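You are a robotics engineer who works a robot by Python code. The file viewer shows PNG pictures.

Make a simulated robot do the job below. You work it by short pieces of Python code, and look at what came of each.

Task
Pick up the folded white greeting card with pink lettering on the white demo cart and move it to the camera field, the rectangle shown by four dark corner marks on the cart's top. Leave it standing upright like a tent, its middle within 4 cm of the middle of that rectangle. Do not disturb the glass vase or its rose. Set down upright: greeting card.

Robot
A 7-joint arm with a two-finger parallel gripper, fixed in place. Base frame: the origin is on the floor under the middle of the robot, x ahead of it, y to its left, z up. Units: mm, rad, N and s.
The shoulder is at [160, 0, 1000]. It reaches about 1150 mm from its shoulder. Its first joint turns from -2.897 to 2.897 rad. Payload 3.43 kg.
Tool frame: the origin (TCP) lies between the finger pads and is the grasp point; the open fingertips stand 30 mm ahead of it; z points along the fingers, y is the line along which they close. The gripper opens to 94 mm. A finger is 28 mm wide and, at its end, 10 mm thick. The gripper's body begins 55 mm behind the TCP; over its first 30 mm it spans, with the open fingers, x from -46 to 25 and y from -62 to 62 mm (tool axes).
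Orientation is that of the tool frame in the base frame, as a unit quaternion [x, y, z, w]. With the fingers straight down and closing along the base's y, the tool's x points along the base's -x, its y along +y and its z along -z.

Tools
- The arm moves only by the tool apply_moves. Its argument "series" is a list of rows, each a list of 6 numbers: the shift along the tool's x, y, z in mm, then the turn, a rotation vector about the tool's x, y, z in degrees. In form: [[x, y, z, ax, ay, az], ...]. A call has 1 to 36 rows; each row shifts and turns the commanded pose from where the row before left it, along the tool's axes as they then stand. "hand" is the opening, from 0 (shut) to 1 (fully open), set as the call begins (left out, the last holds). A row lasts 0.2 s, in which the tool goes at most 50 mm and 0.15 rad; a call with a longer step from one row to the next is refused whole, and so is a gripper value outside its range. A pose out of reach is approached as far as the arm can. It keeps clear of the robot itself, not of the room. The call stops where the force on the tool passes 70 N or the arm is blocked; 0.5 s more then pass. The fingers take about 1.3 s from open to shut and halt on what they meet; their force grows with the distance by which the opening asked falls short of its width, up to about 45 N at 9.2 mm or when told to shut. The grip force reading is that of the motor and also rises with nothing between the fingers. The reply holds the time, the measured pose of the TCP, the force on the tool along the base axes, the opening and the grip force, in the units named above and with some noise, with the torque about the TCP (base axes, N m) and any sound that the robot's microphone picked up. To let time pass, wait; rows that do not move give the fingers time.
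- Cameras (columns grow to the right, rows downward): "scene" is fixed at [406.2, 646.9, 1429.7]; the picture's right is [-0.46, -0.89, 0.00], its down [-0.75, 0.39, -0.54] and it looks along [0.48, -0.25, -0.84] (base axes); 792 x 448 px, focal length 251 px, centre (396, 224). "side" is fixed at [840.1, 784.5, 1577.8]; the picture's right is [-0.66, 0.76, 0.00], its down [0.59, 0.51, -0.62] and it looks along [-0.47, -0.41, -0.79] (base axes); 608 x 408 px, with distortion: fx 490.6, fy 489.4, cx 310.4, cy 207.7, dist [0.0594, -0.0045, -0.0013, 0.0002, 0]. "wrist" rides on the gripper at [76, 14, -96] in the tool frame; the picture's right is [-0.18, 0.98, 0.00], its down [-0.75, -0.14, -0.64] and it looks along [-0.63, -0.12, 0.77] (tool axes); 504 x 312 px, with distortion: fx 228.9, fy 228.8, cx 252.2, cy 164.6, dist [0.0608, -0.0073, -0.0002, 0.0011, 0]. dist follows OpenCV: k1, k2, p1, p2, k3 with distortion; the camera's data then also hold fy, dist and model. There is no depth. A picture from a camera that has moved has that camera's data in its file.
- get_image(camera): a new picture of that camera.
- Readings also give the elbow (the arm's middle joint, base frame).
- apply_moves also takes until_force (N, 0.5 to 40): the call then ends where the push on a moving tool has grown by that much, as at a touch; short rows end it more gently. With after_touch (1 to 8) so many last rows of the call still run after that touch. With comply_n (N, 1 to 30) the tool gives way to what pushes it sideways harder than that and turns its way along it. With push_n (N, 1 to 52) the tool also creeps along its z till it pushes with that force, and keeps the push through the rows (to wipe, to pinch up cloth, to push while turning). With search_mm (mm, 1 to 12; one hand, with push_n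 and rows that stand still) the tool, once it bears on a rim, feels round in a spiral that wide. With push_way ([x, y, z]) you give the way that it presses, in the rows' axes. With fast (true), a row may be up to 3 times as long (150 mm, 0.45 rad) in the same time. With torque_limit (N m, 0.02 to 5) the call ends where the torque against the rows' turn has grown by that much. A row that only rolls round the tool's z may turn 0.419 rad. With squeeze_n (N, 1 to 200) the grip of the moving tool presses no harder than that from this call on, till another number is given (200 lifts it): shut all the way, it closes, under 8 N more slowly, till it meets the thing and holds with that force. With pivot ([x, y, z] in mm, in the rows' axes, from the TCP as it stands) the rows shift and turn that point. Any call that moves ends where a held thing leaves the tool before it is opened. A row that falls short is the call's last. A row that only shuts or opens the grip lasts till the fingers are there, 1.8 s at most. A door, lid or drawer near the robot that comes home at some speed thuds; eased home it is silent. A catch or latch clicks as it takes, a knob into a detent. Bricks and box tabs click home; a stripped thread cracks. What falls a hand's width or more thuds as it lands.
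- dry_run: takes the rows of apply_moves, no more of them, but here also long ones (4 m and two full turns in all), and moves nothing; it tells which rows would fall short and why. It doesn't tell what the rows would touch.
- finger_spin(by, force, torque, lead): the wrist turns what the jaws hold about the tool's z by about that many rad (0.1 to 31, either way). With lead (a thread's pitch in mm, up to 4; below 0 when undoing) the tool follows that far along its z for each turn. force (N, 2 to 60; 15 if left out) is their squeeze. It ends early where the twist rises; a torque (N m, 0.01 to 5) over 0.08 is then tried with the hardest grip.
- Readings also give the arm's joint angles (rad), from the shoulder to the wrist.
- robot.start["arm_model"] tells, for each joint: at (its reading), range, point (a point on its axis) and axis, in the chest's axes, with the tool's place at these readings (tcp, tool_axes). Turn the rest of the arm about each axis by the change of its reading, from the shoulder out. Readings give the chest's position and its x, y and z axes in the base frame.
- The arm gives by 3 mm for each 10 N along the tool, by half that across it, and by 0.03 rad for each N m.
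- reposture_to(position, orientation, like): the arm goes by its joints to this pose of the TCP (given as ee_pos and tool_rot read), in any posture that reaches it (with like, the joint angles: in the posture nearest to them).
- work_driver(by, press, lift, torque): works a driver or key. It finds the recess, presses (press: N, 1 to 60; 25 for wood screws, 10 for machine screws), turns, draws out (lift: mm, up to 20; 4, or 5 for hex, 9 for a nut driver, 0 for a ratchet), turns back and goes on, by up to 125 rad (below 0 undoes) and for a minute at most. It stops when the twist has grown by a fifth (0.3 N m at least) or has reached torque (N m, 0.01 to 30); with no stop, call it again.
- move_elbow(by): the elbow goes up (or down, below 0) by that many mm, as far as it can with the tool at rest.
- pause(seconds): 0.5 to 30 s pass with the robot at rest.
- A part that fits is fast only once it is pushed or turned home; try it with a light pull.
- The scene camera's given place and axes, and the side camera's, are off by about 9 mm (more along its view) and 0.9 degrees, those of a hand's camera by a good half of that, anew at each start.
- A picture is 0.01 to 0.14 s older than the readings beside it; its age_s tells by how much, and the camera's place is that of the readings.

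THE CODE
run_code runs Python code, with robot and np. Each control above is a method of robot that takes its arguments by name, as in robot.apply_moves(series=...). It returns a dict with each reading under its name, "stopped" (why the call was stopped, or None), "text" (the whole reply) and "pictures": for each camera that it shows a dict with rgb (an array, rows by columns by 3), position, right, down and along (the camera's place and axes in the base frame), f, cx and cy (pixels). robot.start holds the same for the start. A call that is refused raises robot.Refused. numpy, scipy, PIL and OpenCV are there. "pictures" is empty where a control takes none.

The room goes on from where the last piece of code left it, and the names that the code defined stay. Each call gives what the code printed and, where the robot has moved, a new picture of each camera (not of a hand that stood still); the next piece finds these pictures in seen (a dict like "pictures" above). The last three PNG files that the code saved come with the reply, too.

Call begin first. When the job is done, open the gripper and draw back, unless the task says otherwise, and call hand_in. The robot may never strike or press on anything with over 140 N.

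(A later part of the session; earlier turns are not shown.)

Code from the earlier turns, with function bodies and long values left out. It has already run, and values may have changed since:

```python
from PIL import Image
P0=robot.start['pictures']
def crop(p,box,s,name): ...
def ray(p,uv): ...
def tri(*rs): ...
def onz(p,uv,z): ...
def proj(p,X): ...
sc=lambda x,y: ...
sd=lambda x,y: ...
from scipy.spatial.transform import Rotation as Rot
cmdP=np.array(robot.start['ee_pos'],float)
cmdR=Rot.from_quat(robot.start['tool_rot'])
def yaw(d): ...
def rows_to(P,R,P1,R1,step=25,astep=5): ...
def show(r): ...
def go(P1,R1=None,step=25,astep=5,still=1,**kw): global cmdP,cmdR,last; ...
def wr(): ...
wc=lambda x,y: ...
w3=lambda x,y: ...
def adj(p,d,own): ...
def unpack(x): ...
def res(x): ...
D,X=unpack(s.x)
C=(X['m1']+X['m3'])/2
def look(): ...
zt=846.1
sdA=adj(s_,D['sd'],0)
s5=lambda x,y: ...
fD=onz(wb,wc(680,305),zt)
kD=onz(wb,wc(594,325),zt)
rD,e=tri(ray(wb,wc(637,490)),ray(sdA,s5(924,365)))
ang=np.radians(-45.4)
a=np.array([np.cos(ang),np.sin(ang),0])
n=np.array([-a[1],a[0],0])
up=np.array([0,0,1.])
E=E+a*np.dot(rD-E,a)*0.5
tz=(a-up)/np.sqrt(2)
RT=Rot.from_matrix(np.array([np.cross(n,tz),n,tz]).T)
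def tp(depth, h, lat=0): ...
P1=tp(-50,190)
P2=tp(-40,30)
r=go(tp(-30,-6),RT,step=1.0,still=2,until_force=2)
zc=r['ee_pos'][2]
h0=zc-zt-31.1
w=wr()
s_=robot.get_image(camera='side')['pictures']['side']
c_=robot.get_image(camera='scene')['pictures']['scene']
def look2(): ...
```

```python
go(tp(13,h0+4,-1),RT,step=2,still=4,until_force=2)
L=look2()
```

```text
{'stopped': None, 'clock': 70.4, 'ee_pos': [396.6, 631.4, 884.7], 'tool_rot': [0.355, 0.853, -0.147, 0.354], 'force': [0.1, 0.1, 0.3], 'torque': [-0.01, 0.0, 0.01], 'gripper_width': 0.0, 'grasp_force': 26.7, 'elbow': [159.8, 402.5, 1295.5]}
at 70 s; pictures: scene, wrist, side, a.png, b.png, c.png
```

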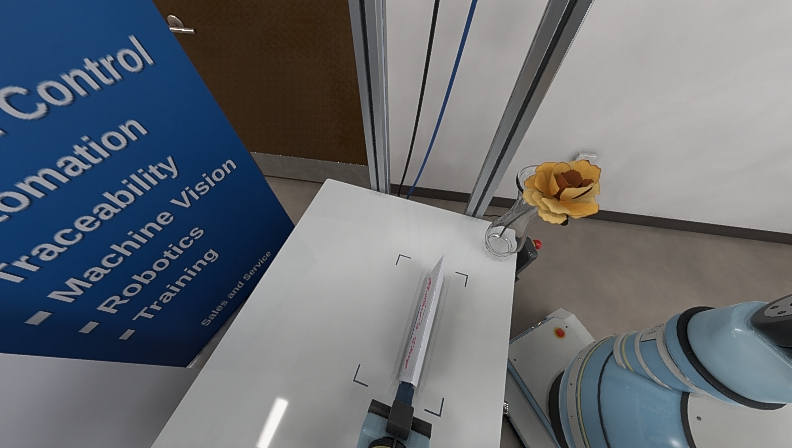

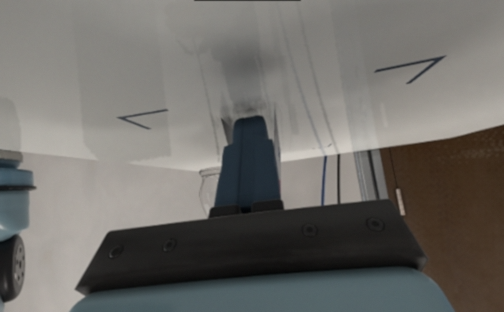

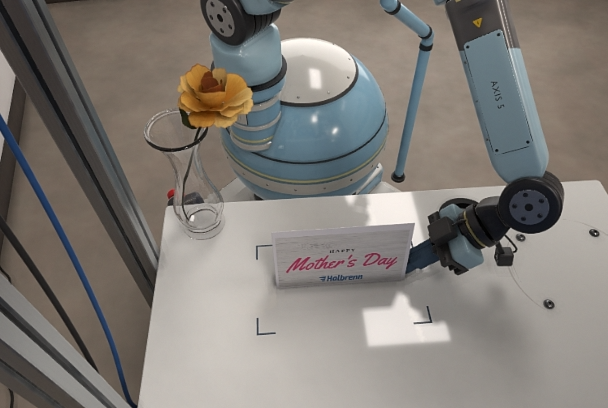

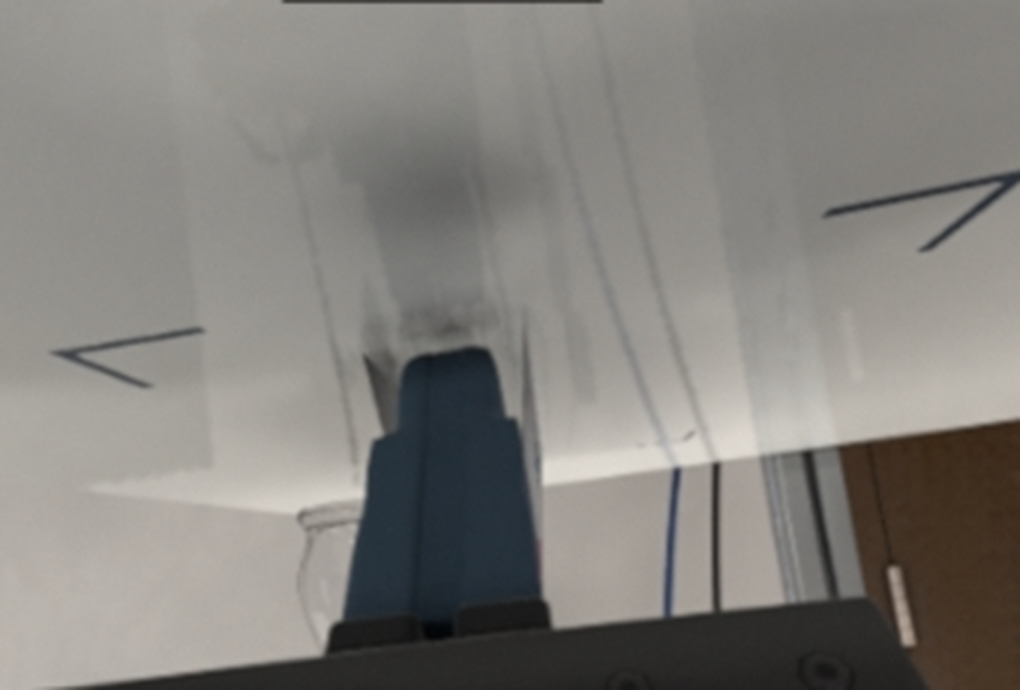

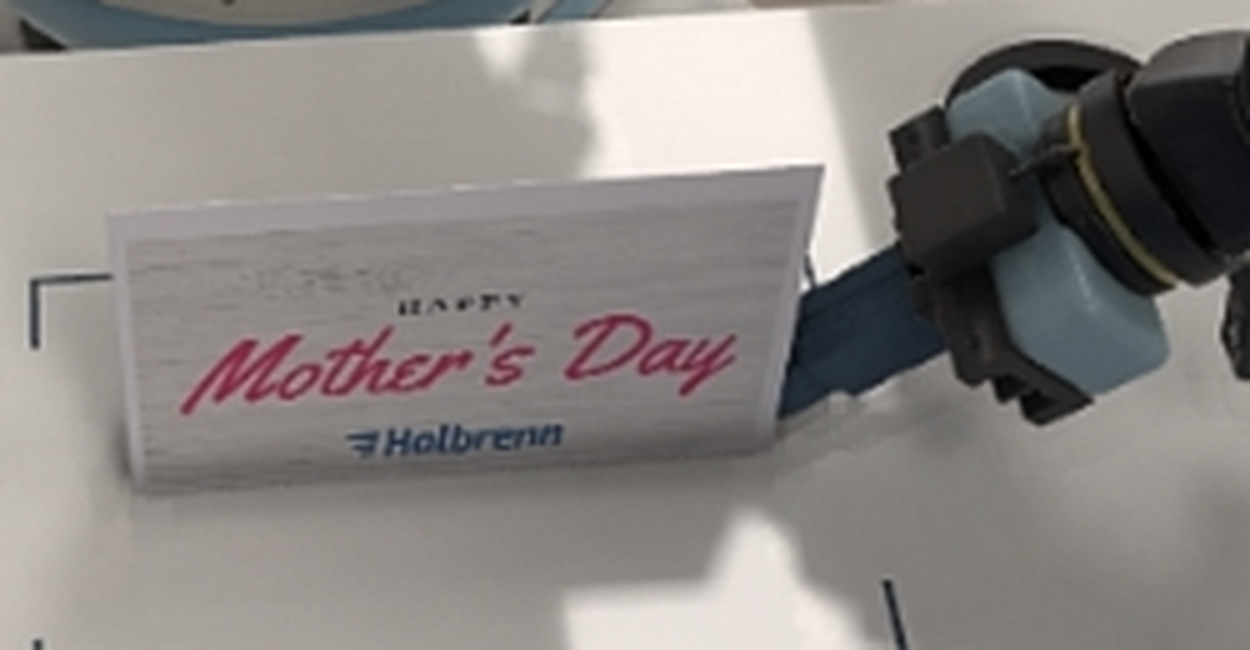

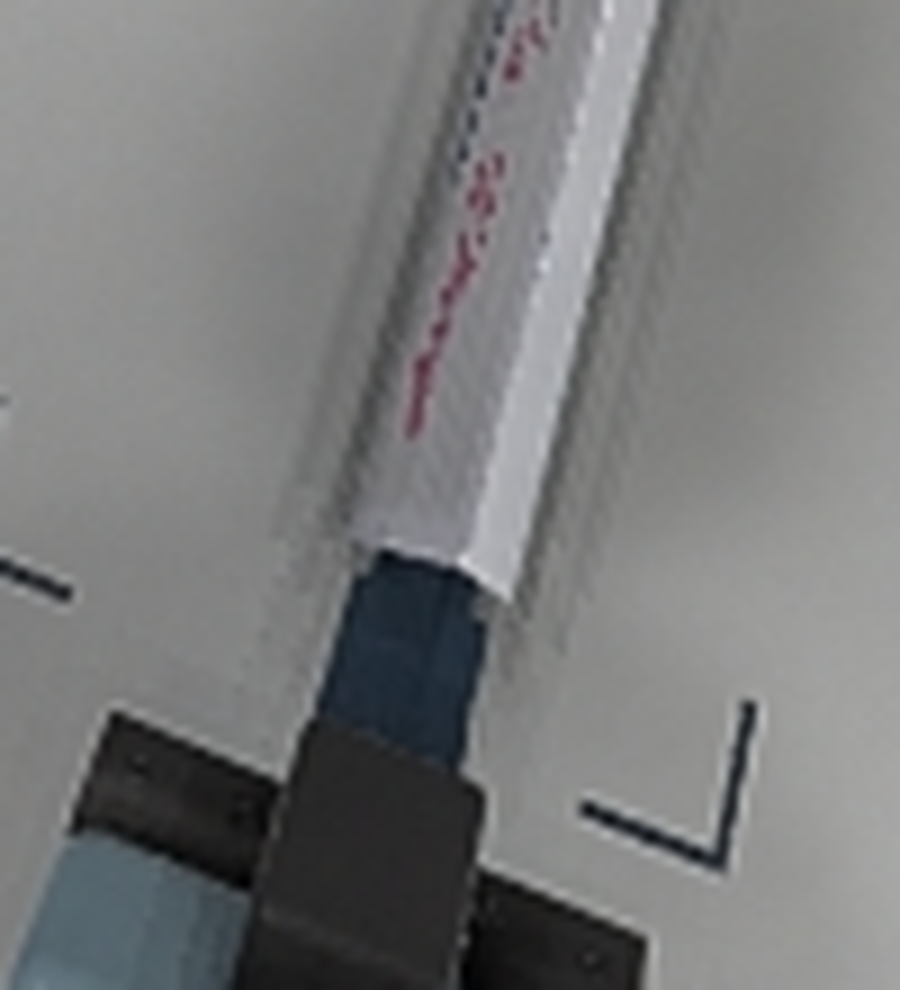

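```python
for h in (0.05,0.1,0.15,0.2,0.25,0.3):
    r=robot.apply_moves(series=[[0]*6]*3,hand=h);print(r['gripper_width'],r['grasp_force'],r['force'],r['ee_pos'])
L=look2()
```

```text
4.0 0.1 [0.6, -0.4, -0.1] [396.9, 631.8, 884.5]
10.1 0.0 [0.6, -0.5, -0.3] [397.8, 631.2, 885.6]
13.9 0.0 [-0.2, 0.2, -0.2] [397.1, 631.8, 884.3]
19.2 0.0 [0.2, -0.7, -0.3] [397.4, 631.8, 884.7]
23.2 0.0 [0.0, 0.3, 0.4] [397.8, 632.3, 883.7]
28.0 0.1 [-0.1, 0.0, 0.5] [396.8, 631.9, 884.8]
at 77 s; pictures: scene, wrist, side, a.png, b.png, c.png
```

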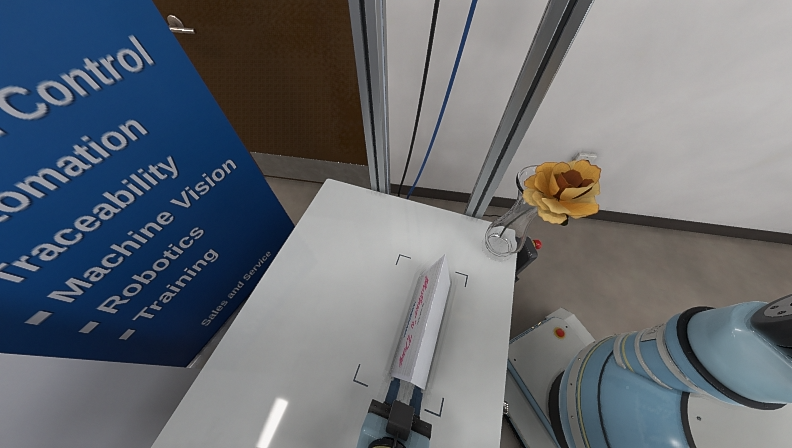

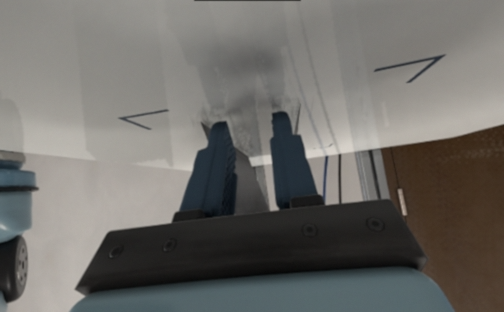

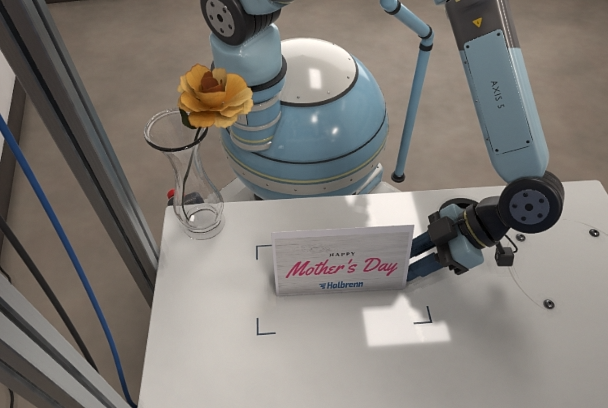

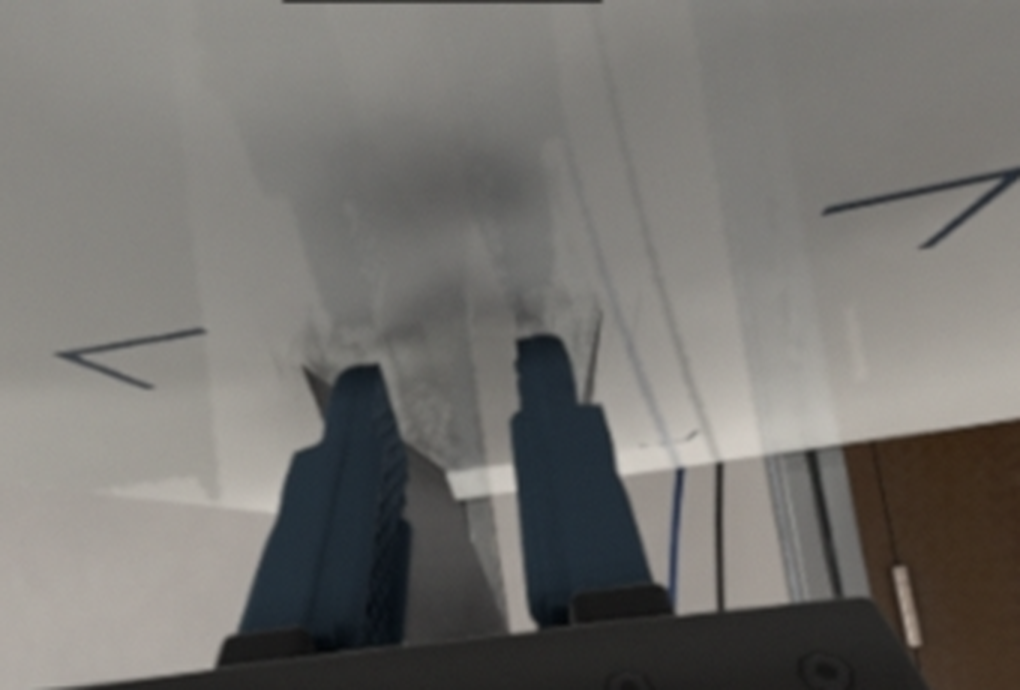

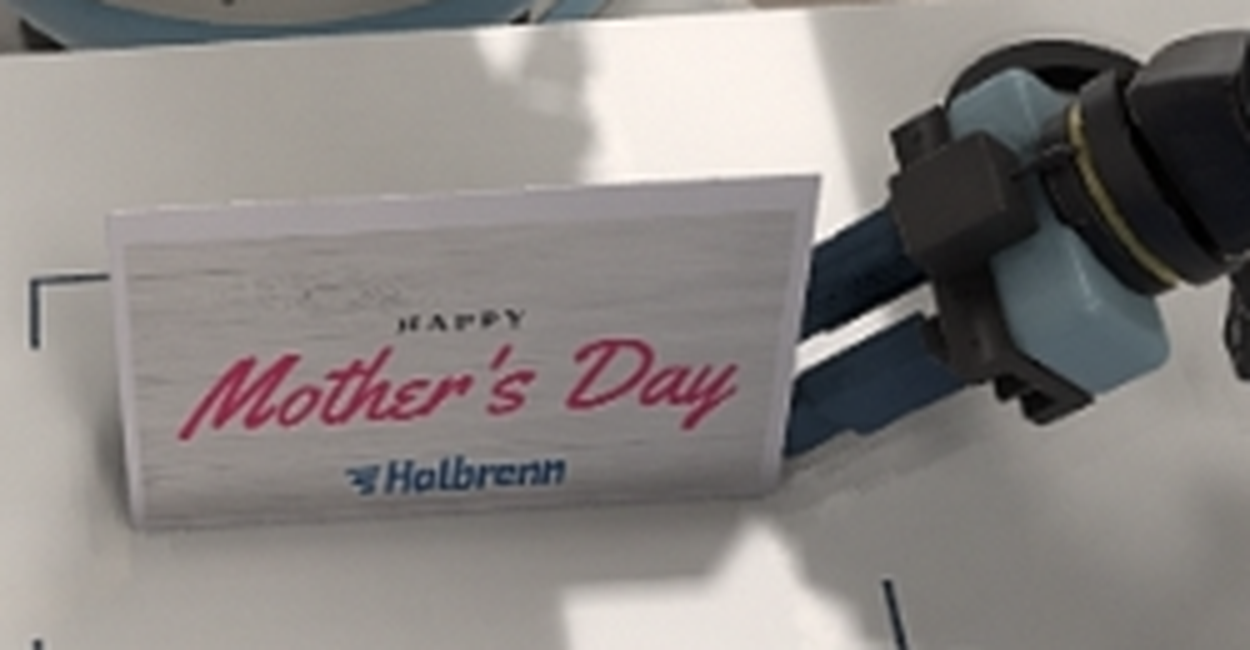

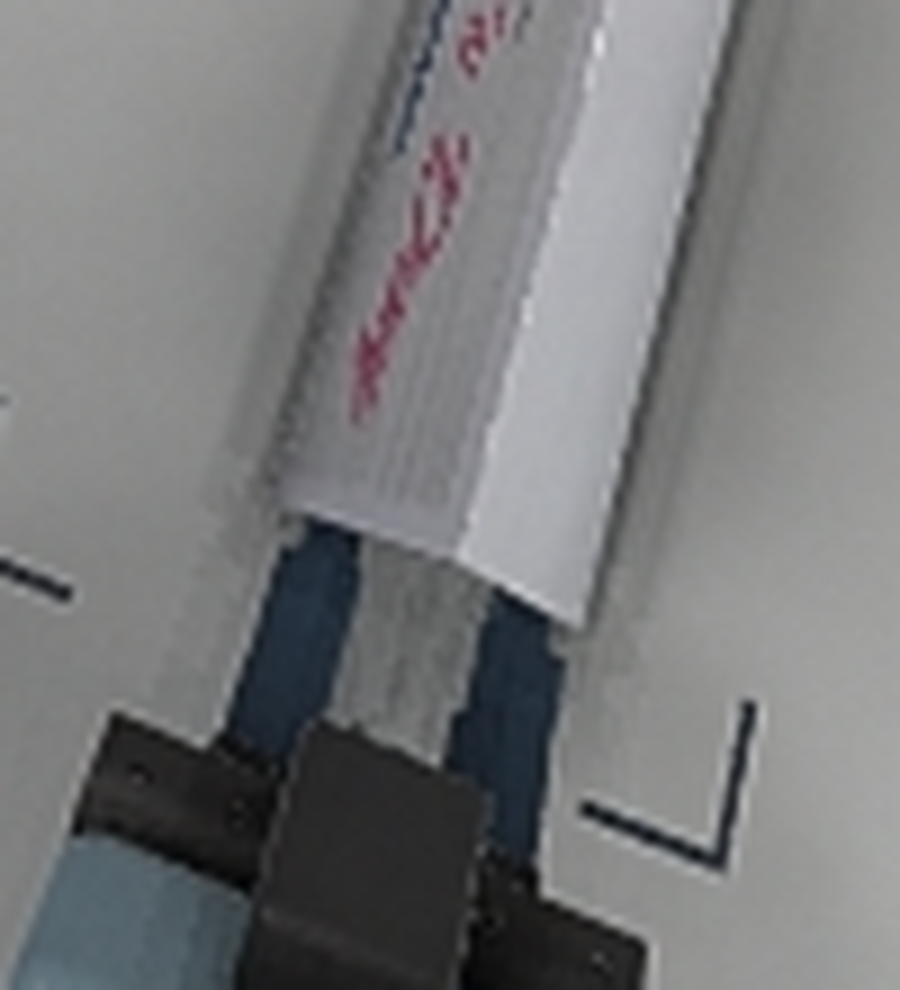

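```python
for h in (0.34,0.27,0.2,0.12,0.04):
    r=robot.apply_moves(series=[[0]*6]*3,hand=h,squeeze_n=200);print(r['gripper_width'],r['force'])
robot.pause(seconds=2)
L=look2()
```

```text
31.8 [-0.1, 1.1, 0.5]
23.1 [-0.4, -0.7, 0.0]
18.7 [0.2, 0.0, -0.1]
11.0 [-0.1, 0.6, 0.1]
4.3 [-0.2, 0.1, 0.8]
at 85 s; pictures: scene, wrist, side, a.png, b.png, c.png
```

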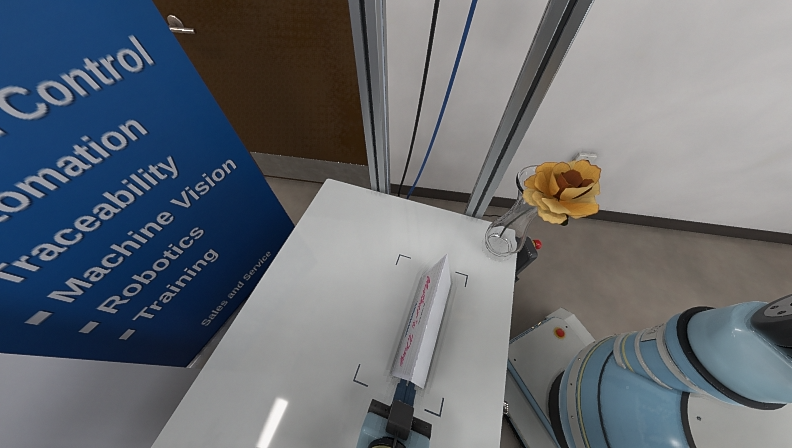

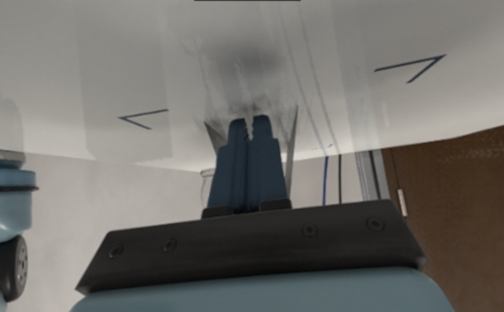

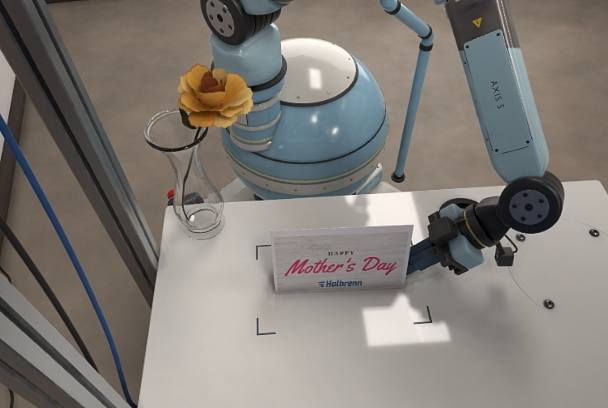

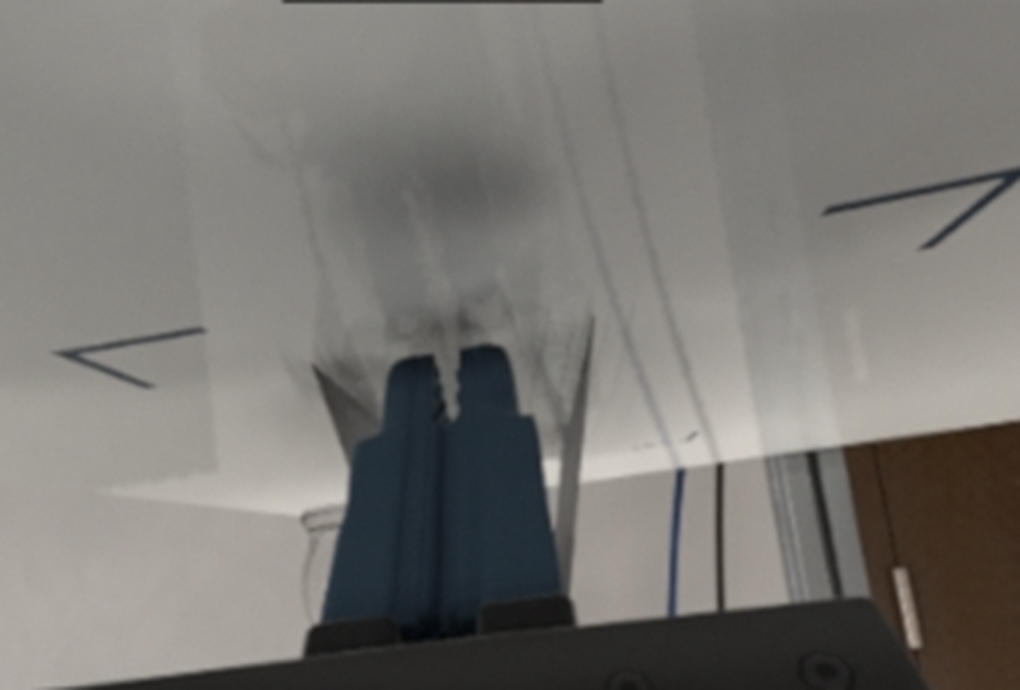

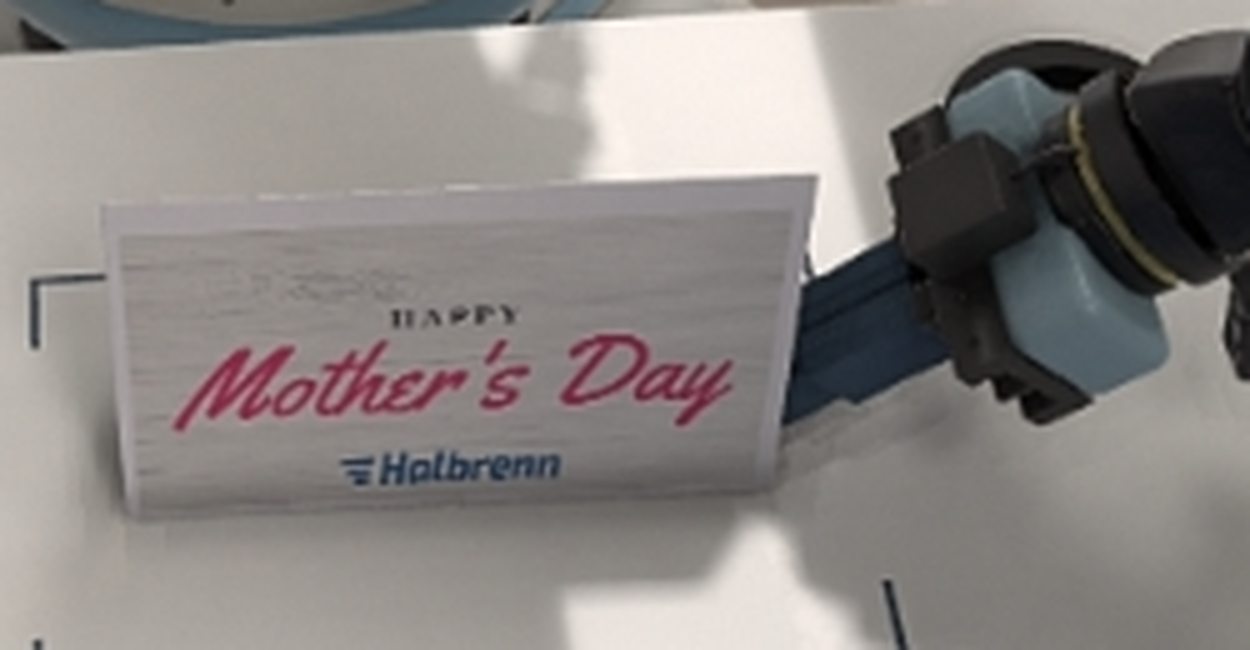

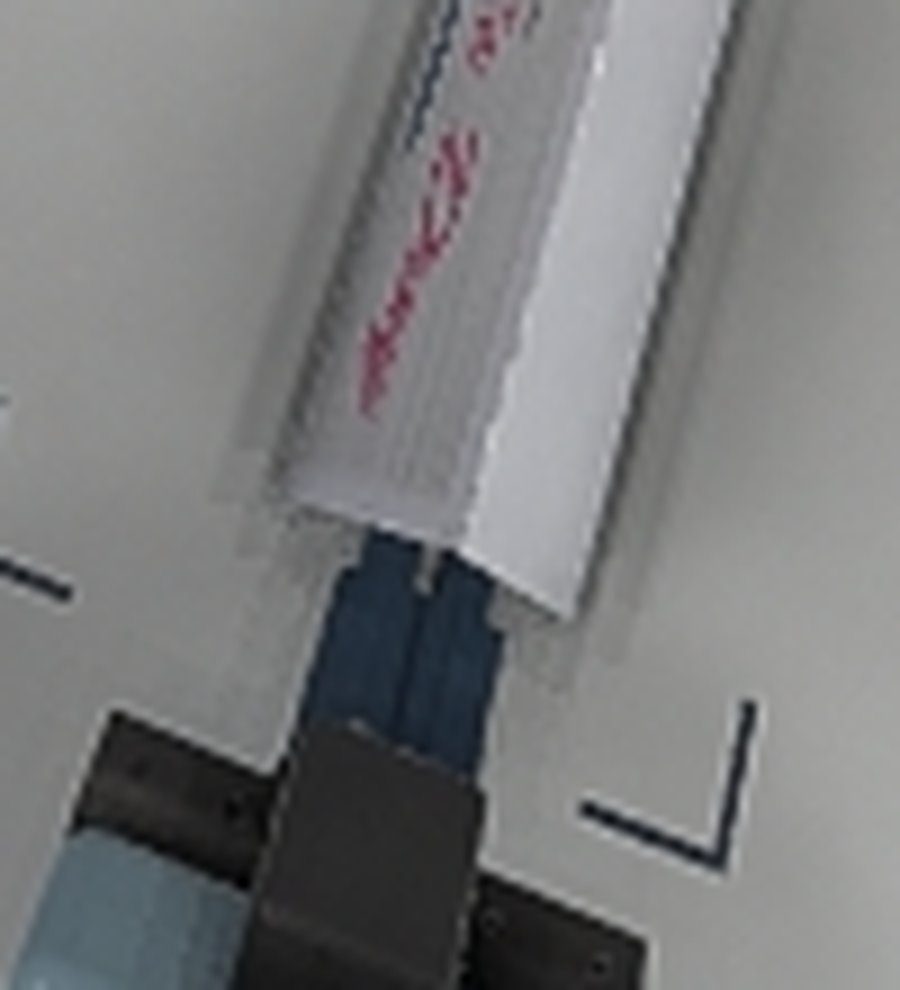

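```python
go(tp(-15,h0+7,-1),RT,step=4,still=1)
go(tp(-55,h0+40,-1),RT,step=10,still=1)
go(tp(-55,200),RT,step=20,still=1)
go([C[0]-125,C[1]+100,1110],yaw(-45),step=15,astep=5,still=2,hand=1)
f1=robot.get_image(camera='side')['pictures']['side']
robot.pause(seconds=6)
Wf=wr();crop(Wf,(100,0,440,230),4,'a.png')
sf=robot.get_image(camera='side')['pictures']['side'];crop(sf,(230,150,460,350),5,'b.png')
im=np.hstack([p['rgb'][55:250,130:265] for p in (P0['side'],sf)])
Image.fromarray(im).resize((im.shape[1]*4,im.shape[0]*4),Image.LANCZOS).save('c.png')
print(np.abs(f1['rgb'][215:300,260:420].astype(float)-sf['rgb'][215:300,260:420]).mean())
```

```text
{'stopped': None, 'clock': 86.6, 'ee_pos': [377.6, 650.3, 888.6], 'tool_rot': [0.358, 0.852, -0.148, 0.352], 'force': [0.4, -0.3, 0.3], 'torque': [-0.02, -0.01, 0.03], 'gripper_width': 4.3, 'grasp_force': 0.0, 'elbow': [153.8, 408.5, 1289.9]}
{'stopped': None, 'clock': 88.2, 'ee_pos': [348.0, 679.0, 920.4], 'tool_rot': [0.357, 0.853, -0.146, 0.352], 'force': [0.4, 1.2, 0.6], 'torque': [-0.01, 0.0, 0.0], 'gripper_width': 4.3, 'grasp_force': 0.1, 'elbow': [142.3, 409.7, 1287.3]}
{'stopped': None, 'clock': 90.2, 'ee_pos': [349.9, 679.8, 1077.3], 'tool_rot': [0.357, 0.853, -0.146, 0.351], 'force': [-0.4, -0.1, -0.1], 'torque': [-0.03, 0.01, 0.0], 'gripper_width': 4.3, 'grasp_force': 0.1, 'elbow': [147.0, 366.8, 1339.6]}
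{'stopped': None, 'clock': 92.7, 'ee_pos': [371.4, 650.6, 1110.2], 'tool_rot': [0.383, 0.924, 0.001, -0.001], 'force': [-0.8, -0.1, -0.1], 'torque': [-0.02, 0.01, -0.01], 'gripper_width': 94.1, 'grasp_force': 0.1, 'elbow': [214.0, 248.6, 1430.1]}
0.8321078431372549
at 99 s; pictures: scene, wrist, side, a.png, b.png, c.png
```

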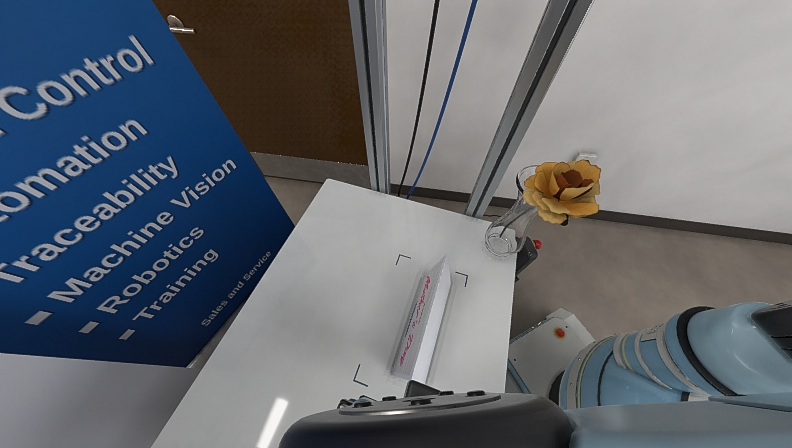

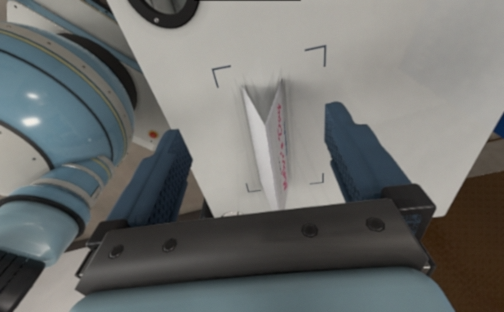

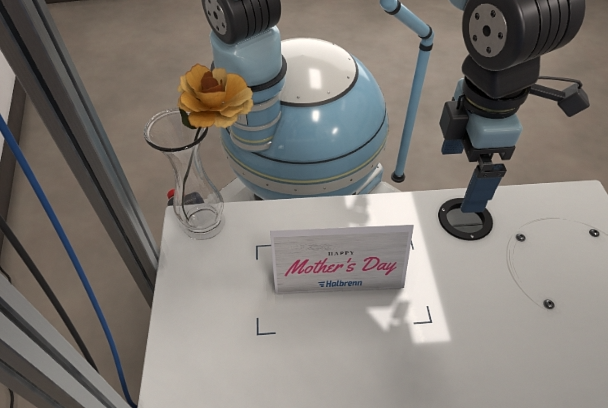

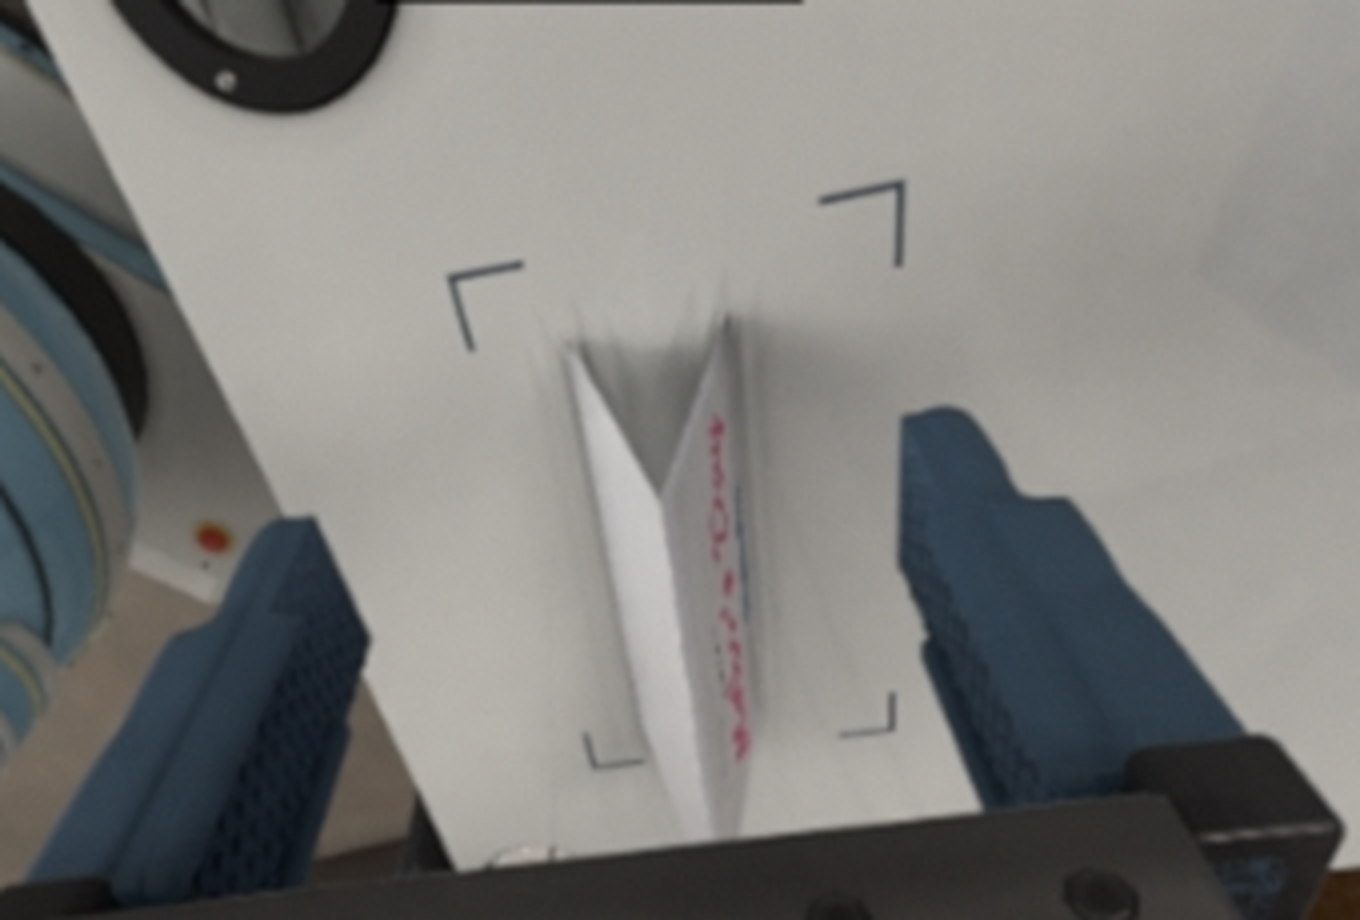

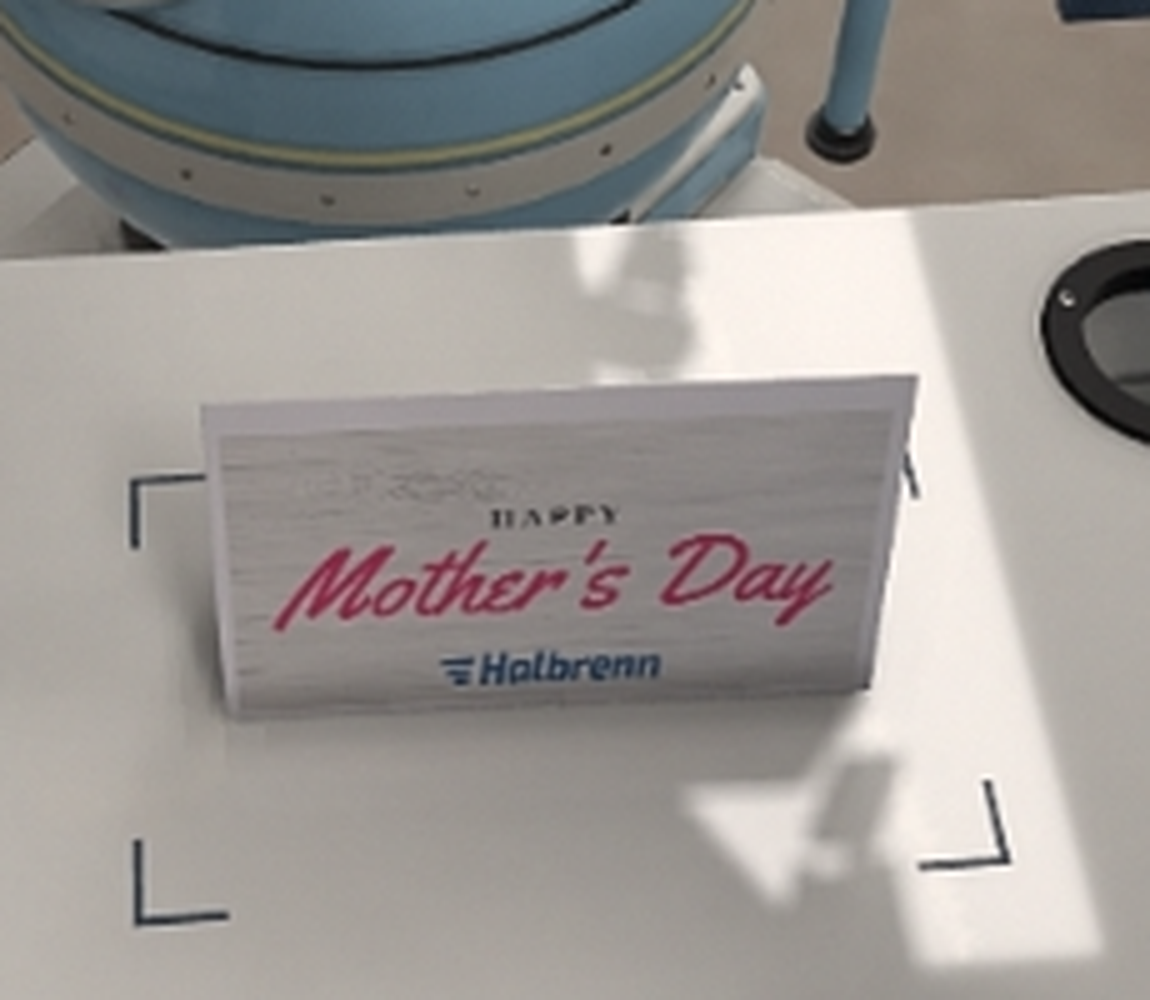

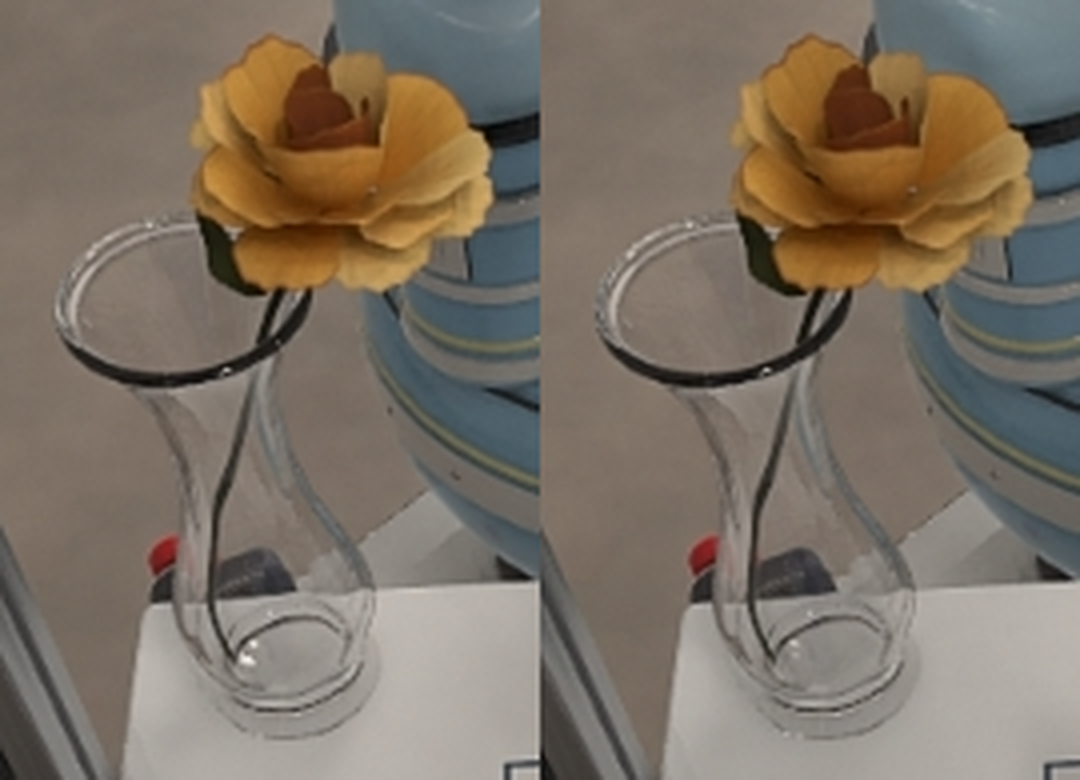

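```python
wf=adj(Wf,D['w'],0)
M=np.array([onz(wf,wc(*p),zt) for p in [(450,277),(903,183),(892,729),(594,768)]])
f_,k_=onz(wf,wc(727,318),zt),onz(wf,wc(570,345),zt)
r1,e=tri(ray(wf,wc(661,495)),ray(sdA,s5(918,375)));r2=onz(sdA,s5(201,406),r1[2])
print('spread',np.linalg.norm(f_-k_),'ridge',r1,r2,e,'offset',np.linalg.norm(((r1+r2)/2-M.mean(0))[:2]))
```

```text
spread 62.682191885536845 ridge [410.3 619.6 980.6] [559.6 462.2 980.6] [0.3, 0.3] offset 15.439183914894441
at 99 s; pictures: none, as the robot has not moved
```

Request:
hand_in()

```text
Handed in.
```

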